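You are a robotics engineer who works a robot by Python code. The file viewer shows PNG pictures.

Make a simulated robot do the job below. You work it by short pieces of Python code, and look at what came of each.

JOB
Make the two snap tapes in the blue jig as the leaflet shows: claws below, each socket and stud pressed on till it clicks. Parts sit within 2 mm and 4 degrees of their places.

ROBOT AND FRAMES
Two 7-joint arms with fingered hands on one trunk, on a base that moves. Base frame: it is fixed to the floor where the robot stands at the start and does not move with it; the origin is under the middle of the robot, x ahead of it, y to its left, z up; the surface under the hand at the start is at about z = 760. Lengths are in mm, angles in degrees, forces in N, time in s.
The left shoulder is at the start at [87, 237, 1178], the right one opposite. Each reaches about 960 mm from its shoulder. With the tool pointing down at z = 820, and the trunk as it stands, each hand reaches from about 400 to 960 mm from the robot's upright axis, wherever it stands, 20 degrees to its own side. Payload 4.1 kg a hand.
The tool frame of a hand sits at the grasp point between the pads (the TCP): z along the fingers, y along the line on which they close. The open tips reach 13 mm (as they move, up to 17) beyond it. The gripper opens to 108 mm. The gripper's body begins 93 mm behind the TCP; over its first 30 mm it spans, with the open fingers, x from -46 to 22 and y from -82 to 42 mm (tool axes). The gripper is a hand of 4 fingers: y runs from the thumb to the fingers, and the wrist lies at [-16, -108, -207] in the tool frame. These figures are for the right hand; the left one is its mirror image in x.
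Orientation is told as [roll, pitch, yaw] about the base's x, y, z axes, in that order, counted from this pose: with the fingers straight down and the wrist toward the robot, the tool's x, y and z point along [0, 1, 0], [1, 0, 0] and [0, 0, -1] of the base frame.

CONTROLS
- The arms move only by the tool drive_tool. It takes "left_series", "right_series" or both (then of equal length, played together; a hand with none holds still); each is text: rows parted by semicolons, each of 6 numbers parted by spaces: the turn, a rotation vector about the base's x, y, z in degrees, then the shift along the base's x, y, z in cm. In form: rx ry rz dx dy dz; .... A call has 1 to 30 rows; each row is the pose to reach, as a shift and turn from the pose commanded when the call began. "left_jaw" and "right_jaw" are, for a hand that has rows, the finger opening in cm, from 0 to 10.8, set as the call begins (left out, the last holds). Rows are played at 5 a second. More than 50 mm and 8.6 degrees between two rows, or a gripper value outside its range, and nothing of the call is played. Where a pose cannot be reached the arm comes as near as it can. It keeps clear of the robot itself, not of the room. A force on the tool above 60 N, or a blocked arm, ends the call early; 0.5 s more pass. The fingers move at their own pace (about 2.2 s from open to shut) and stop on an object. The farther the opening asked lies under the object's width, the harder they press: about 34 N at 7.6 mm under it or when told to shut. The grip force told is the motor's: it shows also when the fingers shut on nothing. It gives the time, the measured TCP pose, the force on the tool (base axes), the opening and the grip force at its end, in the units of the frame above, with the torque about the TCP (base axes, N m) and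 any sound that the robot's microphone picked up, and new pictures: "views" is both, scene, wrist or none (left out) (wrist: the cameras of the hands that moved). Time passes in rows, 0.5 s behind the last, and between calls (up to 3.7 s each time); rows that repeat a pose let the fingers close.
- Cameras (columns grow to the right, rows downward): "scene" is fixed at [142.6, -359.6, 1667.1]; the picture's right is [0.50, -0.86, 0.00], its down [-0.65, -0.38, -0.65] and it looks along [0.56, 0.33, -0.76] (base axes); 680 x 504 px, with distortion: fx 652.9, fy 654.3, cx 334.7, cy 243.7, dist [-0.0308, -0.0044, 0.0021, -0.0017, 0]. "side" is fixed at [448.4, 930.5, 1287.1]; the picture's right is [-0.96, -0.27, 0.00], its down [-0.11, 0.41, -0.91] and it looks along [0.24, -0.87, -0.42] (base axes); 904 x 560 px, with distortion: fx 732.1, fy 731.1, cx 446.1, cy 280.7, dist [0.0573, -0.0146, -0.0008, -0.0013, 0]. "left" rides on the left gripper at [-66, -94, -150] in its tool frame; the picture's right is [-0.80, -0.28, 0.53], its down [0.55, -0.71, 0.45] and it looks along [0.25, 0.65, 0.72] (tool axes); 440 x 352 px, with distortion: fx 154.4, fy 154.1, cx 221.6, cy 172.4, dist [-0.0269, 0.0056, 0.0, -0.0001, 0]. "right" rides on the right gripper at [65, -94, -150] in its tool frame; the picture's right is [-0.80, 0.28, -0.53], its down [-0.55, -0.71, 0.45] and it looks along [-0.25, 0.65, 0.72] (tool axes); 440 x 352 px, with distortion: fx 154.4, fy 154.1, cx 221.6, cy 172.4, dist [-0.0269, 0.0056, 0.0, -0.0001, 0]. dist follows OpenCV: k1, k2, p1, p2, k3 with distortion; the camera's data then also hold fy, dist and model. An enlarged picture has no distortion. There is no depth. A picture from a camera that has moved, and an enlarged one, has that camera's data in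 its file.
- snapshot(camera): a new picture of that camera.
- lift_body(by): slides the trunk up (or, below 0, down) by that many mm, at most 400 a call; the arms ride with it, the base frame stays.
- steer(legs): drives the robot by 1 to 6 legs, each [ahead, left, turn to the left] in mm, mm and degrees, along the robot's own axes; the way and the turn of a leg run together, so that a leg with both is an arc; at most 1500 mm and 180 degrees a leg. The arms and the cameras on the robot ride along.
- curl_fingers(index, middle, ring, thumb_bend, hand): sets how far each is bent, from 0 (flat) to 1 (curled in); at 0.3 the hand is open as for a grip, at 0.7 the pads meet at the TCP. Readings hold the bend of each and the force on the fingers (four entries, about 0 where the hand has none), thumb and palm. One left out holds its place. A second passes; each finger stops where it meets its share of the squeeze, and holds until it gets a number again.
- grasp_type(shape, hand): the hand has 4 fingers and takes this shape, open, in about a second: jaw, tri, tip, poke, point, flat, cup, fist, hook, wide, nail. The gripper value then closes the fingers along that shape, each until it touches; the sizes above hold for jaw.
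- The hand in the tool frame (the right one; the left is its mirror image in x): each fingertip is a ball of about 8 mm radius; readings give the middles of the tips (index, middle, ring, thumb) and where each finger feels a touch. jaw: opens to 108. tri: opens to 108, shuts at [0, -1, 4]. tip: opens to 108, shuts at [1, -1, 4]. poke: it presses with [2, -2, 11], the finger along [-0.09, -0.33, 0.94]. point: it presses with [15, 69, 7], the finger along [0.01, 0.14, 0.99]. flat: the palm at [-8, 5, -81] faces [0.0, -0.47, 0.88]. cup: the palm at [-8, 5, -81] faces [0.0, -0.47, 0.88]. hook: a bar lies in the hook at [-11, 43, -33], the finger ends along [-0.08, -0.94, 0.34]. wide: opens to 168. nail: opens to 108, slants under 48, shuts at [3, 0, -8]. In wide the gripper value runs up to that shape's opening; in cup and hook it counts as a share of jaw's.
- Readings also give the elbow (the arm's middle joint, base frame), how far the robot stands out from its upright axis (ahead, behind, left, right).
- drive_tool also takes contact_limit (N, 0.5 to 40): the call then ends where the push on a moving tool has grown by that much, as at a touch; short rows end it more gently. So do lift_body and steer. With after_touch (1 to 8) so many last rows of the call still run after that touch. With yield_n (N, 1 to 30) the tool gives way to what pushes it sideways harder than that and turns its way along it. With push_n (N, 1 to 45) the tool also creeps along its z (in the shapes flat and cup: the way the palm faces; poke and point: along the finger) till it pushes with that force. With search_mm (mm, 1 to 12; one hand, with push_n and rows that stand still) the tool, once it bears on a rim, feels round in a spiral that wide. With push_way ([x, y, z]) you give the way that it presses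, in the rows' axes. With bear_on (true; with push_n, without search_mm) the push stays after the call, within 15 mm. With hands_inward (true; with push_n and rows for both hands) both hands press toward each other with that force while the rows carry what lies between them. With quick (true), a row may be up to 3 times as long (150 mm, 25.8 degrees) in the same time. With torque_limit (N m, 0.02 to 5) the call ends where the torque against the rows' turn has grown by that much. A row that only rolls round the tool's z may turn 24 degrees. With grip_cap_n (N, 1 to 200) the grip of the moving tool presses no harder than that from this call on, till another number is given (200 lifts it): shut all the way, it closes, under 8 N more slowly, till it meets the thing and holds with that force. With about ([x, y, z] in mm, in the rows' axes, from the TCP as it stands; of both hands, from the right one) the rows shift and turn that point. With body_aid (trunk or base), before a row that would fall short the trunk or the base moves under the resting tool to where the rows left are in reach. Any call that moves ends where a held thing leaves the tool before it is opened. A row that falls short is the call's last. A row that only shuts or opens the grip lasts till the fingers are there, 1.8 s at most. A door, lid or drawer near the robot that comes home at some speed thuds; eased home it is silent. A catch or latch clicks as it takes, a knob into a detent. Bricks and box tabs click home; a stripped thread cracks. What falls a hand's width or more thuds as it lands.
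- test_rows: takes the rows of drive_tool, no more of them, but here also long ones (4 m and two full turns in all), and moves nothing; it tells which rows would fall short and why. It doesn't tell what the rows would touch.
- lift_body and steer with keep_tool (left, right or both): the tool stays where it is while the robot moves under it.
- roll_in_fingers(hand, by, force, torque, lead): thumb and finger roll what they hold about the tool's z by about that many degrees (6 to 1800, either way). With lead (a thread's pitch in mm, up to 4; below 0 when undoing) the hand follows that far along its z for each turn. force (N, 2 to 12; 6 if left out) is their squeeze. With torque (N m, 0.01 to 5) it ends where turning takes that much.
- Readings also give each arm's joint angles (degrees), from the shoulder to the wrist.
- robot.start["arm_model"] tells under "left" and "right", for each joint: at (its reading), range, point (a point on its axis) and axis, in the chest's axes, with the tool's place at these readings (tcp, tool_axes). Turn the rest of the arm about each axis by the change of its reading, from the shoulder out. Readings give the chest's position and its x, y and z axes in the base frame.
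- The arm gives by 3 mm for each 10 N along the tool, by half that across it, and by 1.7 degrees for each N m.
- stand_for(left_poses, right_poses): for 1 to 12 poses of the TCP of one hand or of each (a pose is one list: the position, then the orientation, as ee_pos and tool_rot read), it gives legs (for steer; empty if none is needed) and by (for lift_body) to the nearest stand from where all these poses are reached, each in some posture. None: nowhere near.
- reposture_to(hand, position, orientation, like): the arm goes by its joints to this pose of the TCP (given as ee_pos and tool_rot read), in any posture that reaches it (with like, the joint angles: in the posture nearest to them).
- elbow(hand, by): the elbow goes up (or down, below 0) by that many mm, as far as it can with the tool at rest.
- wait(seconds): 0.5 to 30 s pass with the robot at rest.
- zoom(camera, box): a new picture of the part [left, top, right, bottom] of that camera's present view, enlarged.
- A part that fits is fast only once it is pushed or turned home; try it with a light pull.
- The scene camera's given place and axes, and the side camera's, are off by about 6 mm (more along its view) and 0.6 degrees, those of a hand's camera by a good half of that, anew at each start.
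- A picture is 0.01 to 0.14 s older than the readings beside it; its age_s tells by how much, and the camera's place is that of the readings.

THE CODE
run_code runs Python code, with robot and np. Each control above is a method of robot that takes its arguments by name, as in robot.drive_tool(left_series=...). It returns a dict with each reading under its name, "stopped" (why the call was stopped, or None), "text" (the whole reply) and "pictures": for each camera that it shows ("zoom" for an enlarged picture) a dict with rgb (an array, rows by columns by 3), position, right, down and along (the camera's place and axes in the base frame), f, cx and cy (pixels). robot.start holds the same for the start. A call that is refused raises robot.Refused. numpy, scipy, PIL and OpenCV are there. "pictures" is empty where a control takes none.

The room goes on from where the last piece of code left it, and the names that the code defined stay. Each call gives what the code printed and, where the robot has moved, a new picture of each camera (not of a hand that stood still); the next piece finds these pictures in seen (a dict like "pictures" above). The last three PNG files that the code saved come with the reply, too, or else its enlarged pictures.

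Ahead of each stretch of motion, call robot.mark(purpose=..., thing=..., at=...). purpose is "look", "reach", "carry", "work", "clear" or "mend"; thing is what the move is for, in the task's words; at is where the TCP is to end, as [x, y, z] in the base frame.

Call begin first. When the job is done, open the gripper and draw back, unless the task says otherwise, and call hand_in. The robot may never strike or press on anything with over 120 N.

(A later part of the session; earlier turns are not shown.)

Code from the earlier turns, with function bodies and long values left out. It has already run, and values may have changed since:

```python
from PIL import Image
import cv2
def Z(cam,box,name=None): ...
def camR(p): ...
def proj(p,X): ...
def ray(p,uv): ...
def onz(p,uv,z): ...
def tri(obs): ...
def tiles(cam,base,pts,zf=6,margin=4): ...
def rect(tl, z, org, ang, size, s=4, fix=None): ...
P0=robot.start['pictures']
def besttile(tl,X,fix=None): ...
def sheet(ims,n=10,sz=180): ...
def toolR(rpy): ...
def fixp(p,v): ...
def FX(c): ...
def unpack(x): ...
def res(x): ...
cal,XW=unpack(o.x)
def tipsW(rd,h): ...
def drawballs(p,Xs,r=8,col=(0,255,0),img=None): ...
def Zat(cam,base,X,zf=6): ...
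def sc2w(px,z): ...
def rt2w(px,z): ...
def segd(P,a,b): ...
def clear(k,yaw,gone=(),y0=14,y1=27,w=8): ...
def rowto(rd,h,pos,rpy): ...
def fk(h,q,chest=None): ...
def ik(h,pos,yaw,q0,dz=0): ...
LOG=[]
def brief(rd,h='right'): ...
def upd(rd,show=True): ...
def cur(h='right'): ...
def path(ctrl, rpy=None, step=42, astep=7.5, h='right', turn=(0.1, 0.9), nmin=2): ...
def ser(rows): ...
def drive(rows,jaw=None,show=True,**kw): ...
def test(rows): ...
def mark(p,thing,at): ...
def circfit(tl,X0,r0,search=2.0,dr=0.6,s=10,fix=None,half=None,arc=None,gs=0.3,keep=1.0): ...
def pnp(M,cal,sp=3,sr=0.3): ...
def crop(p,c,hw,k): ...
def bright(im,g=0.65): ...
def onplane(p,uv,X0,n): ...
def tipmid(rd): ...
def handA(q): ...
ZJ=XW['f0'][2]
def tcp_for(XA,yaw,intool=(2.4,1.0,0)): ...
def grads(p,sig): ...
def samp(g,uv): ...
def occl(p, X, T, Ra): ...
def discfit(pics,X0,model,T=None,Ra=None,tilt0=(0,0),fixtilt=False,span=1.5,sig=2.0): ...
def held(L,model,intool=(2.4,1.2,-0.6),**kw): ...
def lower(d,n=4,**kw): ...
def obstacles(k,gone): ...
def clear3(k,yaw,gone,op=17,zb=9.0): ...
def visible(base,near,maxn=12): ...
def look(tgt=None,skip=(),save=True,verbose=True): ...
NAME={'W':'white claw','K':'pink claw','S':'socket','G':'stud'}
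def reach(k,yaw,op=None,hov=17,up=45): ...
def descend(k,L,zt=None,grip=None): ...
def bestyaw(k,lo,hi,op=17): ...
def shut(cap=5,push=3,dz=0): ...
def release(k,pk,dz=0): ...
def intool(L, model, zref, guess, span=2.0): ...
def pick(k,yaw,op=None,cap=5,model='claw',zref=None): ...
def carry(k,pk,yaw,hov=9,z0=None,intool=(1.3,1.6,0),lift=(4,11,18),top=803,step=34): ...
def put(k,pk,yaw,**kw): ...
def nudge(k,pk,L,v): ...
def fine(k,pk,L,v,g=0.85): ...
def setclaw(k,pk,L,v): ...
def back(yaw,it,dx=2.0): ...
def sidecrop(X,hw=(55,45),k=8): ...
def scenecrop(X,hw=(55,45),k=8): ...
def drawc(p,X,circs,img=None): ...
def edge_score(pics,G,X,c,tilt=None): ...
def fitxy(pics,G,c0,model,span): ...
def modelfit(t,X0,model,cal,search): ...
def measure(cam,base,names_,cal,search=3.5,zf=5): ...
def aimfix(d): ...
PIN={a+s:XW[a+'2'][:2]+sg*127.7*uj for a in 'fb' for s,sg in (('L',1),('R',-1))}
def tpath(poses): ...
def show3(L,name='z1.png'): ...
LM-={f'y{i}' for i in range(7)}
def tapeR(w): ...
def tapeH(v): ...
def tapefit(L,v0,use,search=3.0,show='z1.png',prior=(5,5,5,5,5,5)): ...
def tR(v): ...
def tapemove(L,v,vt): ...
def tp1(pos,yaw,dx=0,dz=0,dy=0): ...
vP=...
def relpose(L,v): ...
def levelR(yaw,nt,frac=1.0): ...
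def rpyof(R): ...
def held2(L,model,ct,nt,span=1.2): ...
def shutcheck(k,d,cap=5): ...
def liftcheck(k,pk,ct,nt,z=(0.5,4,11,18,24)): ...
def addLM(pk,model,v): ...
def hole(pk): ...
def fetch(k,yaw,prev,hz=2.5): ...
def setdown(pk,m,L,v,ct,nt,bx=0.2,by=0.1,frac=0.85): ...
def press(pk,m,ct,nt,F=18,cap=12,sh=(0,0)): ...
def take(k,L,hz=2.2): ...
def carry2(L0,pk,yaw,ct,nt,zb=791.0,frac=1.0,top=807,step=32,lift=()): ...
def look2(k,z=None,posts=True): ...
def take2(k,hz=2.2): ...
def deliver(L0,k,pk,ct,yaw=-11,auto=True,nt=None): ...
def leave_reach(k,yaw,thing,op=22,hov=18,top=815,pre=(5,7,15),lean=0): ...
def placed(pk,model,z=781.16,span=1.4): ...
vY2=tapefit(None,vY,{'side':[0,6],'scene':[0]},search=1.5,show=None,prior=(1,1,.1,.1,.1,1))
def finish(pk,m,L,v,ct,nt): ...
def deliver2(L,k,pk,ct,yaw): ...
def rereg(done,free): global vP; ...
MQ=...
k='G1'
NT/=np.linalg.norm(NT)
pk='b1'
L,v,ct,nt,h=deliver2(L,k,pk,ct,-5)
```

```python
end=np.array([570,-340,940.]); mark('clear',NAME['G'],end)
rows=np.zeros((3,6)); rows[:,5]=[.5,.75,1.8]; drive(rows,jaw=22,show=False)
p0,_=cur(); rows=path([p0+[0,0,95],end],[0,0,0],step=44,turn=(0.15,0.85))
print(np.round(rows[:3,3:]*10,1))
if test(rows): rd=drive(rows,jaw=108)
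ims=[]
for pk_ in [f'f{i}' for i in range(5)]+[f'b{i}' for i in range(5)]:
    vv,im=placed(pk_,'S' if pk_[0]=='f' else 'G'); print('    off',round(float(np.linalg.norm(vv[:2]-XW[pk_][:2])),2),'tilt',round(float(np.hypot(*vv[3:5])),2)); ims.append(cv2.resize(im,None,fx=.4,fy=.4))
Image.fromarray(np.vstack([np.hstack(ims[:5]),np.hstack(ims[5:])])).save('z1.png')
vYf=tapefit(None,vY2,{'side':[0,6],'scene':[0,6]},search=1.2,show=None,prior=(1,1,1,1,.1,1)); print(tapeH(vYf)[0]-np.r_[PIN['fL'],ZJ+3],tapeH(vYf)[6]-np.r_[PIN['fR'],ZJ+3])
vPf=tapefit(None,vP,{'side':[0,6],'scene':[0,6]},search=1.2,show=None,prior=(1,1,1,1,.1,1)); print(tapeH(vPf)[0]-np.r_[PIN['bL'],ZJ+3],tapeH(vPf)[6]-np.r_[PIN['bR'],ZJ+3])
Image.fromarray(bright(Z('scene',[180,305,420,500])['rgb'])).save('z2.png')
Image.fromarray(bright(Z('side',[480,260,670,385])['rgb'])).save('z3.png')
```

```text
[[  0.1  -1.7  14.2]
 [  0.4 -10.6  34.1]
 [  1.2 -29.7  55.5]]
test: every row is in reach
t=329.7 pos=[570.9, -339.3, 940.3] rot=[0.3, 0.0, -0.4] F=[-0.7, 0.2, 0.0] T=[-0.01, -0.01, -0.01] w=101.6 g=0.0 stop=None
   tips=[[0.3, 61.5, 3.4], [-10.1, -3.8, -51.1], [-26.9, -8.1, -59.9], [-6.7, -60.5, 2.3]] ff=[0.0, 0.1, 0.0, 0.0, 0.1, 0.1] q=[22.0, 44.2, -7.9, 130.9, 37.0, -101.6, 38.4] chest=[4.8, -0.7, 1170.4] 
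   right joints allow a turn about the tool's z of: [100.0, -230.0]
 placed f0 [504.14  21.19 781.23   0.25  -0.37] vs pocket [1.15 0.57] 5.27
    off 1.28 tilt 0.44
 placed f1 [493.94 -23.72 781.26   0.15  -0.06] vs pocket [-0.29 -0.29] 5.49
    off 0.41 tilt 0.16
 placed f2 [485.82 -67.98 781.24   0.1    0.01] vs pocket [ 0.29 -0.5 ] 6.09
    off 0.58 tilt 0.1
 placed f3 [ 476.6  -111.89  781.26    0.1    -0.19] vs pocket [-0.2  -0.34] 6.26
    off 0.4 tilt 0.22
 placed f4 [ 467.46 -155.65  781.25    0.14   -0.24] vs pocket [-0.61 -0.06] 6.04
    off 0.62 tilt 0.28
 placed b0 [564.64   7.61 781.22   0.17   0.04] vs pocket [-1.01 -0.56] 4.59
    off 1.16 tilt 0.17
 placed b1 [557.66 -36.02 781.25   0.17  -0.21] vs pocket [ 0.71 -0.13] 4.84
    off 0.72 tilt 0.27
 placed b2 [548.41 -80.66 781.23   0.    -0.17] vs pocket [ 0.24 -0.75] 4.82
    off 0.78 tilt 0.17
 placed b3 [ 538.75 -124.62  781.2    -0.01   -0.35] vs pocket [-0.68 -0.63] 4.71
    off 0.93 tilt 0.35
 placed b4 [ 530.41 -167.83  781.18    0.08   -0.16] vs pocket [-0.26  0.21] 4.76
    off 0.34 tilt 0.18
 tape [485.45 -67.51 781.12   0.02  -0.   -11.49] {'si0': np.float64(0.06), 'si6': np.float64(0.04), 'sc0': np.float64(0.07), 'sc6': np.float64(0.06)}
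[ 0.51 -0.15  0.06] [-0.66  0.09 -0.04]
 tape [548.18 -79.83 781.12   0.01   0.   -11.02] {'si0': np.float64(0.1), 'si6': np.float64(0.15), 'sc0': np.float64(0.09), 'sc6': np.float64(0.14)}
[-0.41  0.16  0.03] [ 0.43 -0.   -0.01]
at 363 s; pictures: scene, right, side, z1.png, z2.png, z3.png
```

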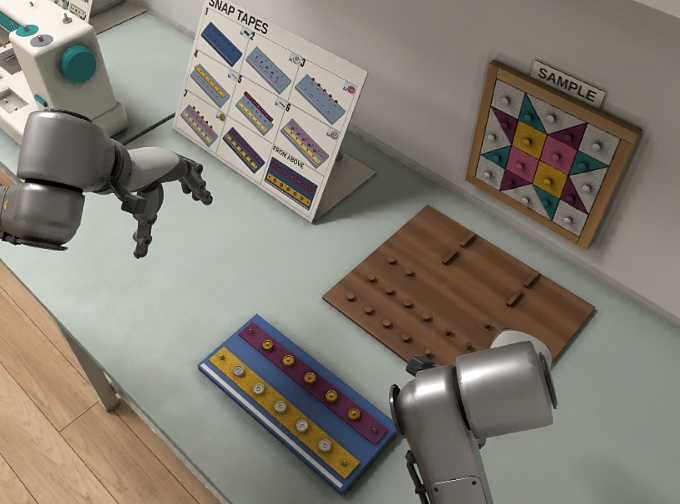

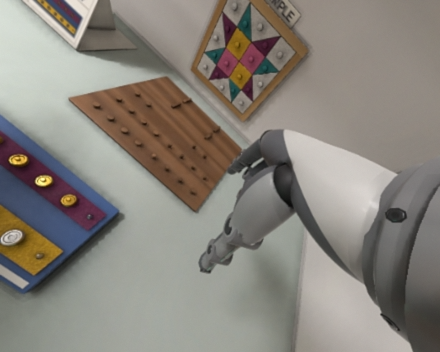

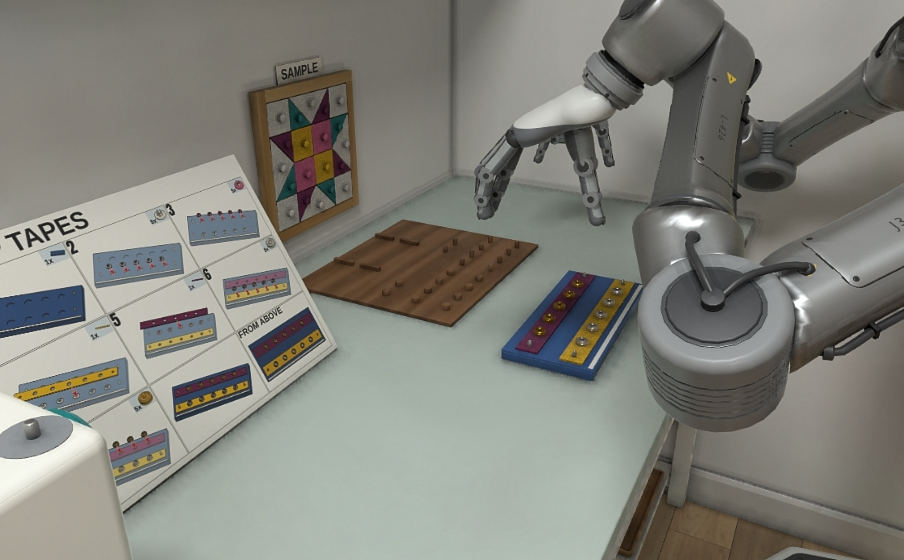

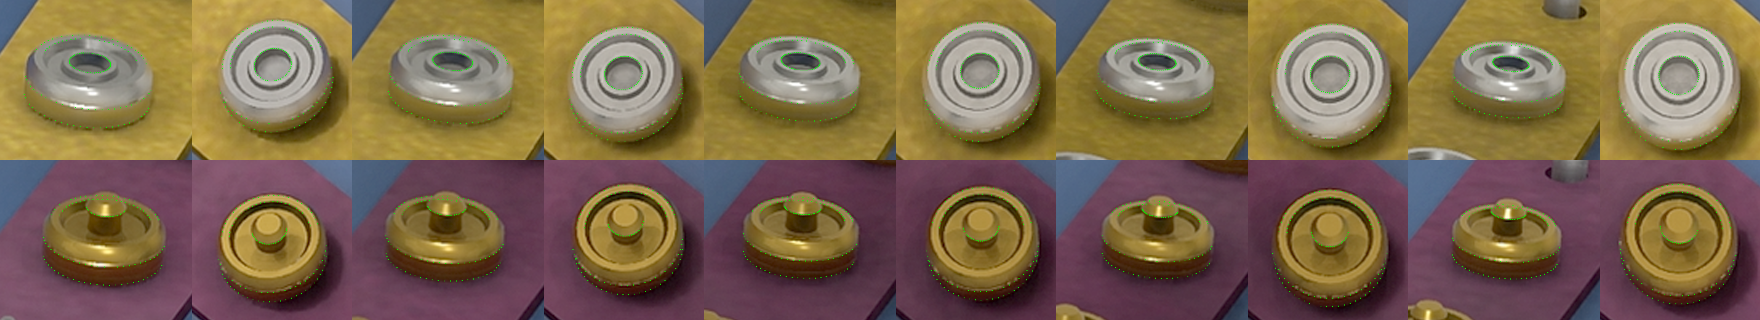

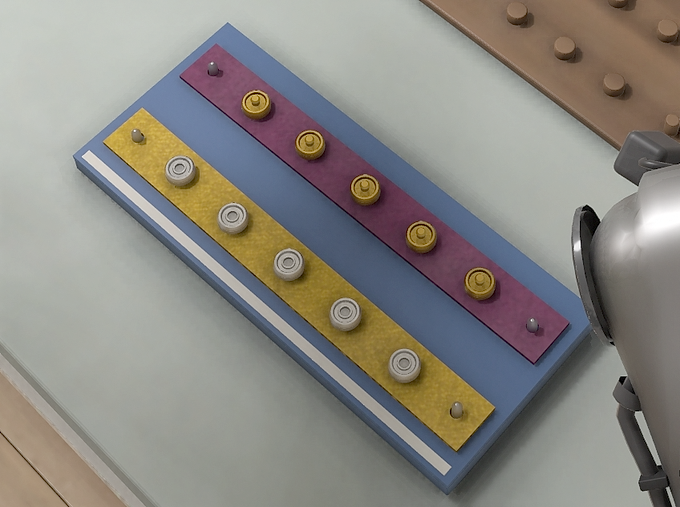

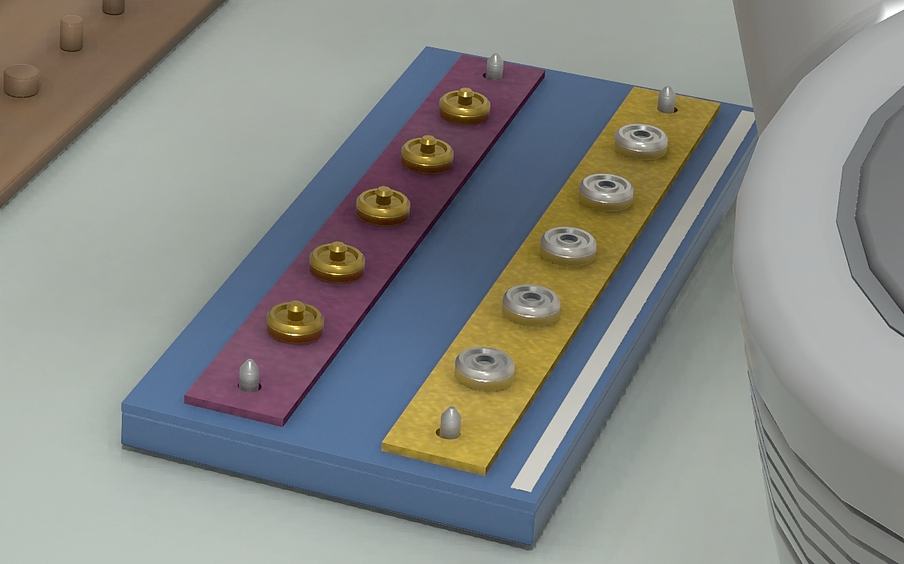

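```python
print([(l['t'],l['heard']) for l in LOG if l.get('heard')])
print('max force',max(np.linalg.norm(l['right_ft_force']) for l in LOG if 'right_ft_force' in l))
for pk_ in ['f0','f2','f4','b0','b1','b3']: vv,im=placed(pk_,'S' if pk_[0]=='f' else 'G')
p=robot.snapshot(camera='scene')['pictures']['scene']['rgb']
Image.fromarray(np.hstack([P0['scene']['rgb'],p])).save('z1.png')
```

```text
[(193.6, 'snap'), (208.0, 'snap'), (222.3, 'snap'), (239.2, 'snap'), (252.2, 'snap'), (268.1, 'snap'), (282.8, 'snap'), (298.1, 'snap'), (311.5, 'snap'), (325.4, 'snap')]
max force 18.841974418834138
 placed f0 [504.12  21.18 781.22   0.17  -0.11] vs pocket [1.12 0.57] 5.26
 placed f2 [485.81 -67.98 781.24   0.08   0.14] vs pocket [ 0.28 -0.5 ] 6.09
 placed f4 [ 467.47 -155.65  781.25    0.13   -0.26] vs pocket [-0.61 -0.06] 6.04
 placed b0 [564.64   7.6  781.24   0.09  -0.08] vs pocket [-1.01 -0.57] 4.59
 placed b1 [557.66 -36.03 781.24   0.12  -0.26] vs pocket [ 0.71 -0.14] 4.83
 placed b3 [ 538.75 -124.59  781.18    0.24   -0.26] vs pocket [-0.68 -0.61] 4.72
at 381 s; pictures: z1.png
```

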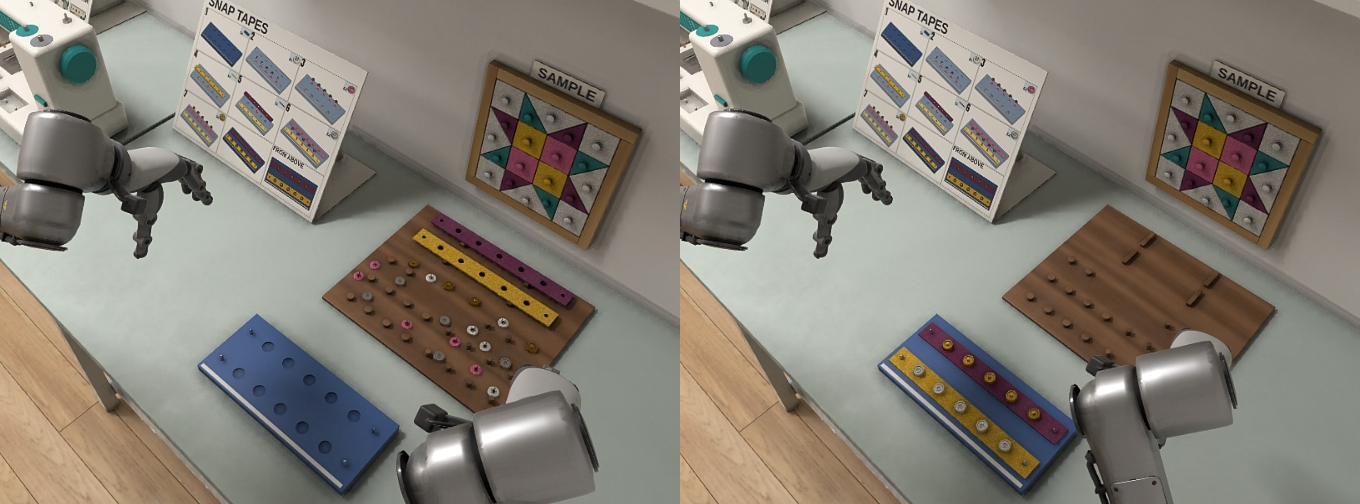

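Request:
hand_in()

```text
Handed in.
```

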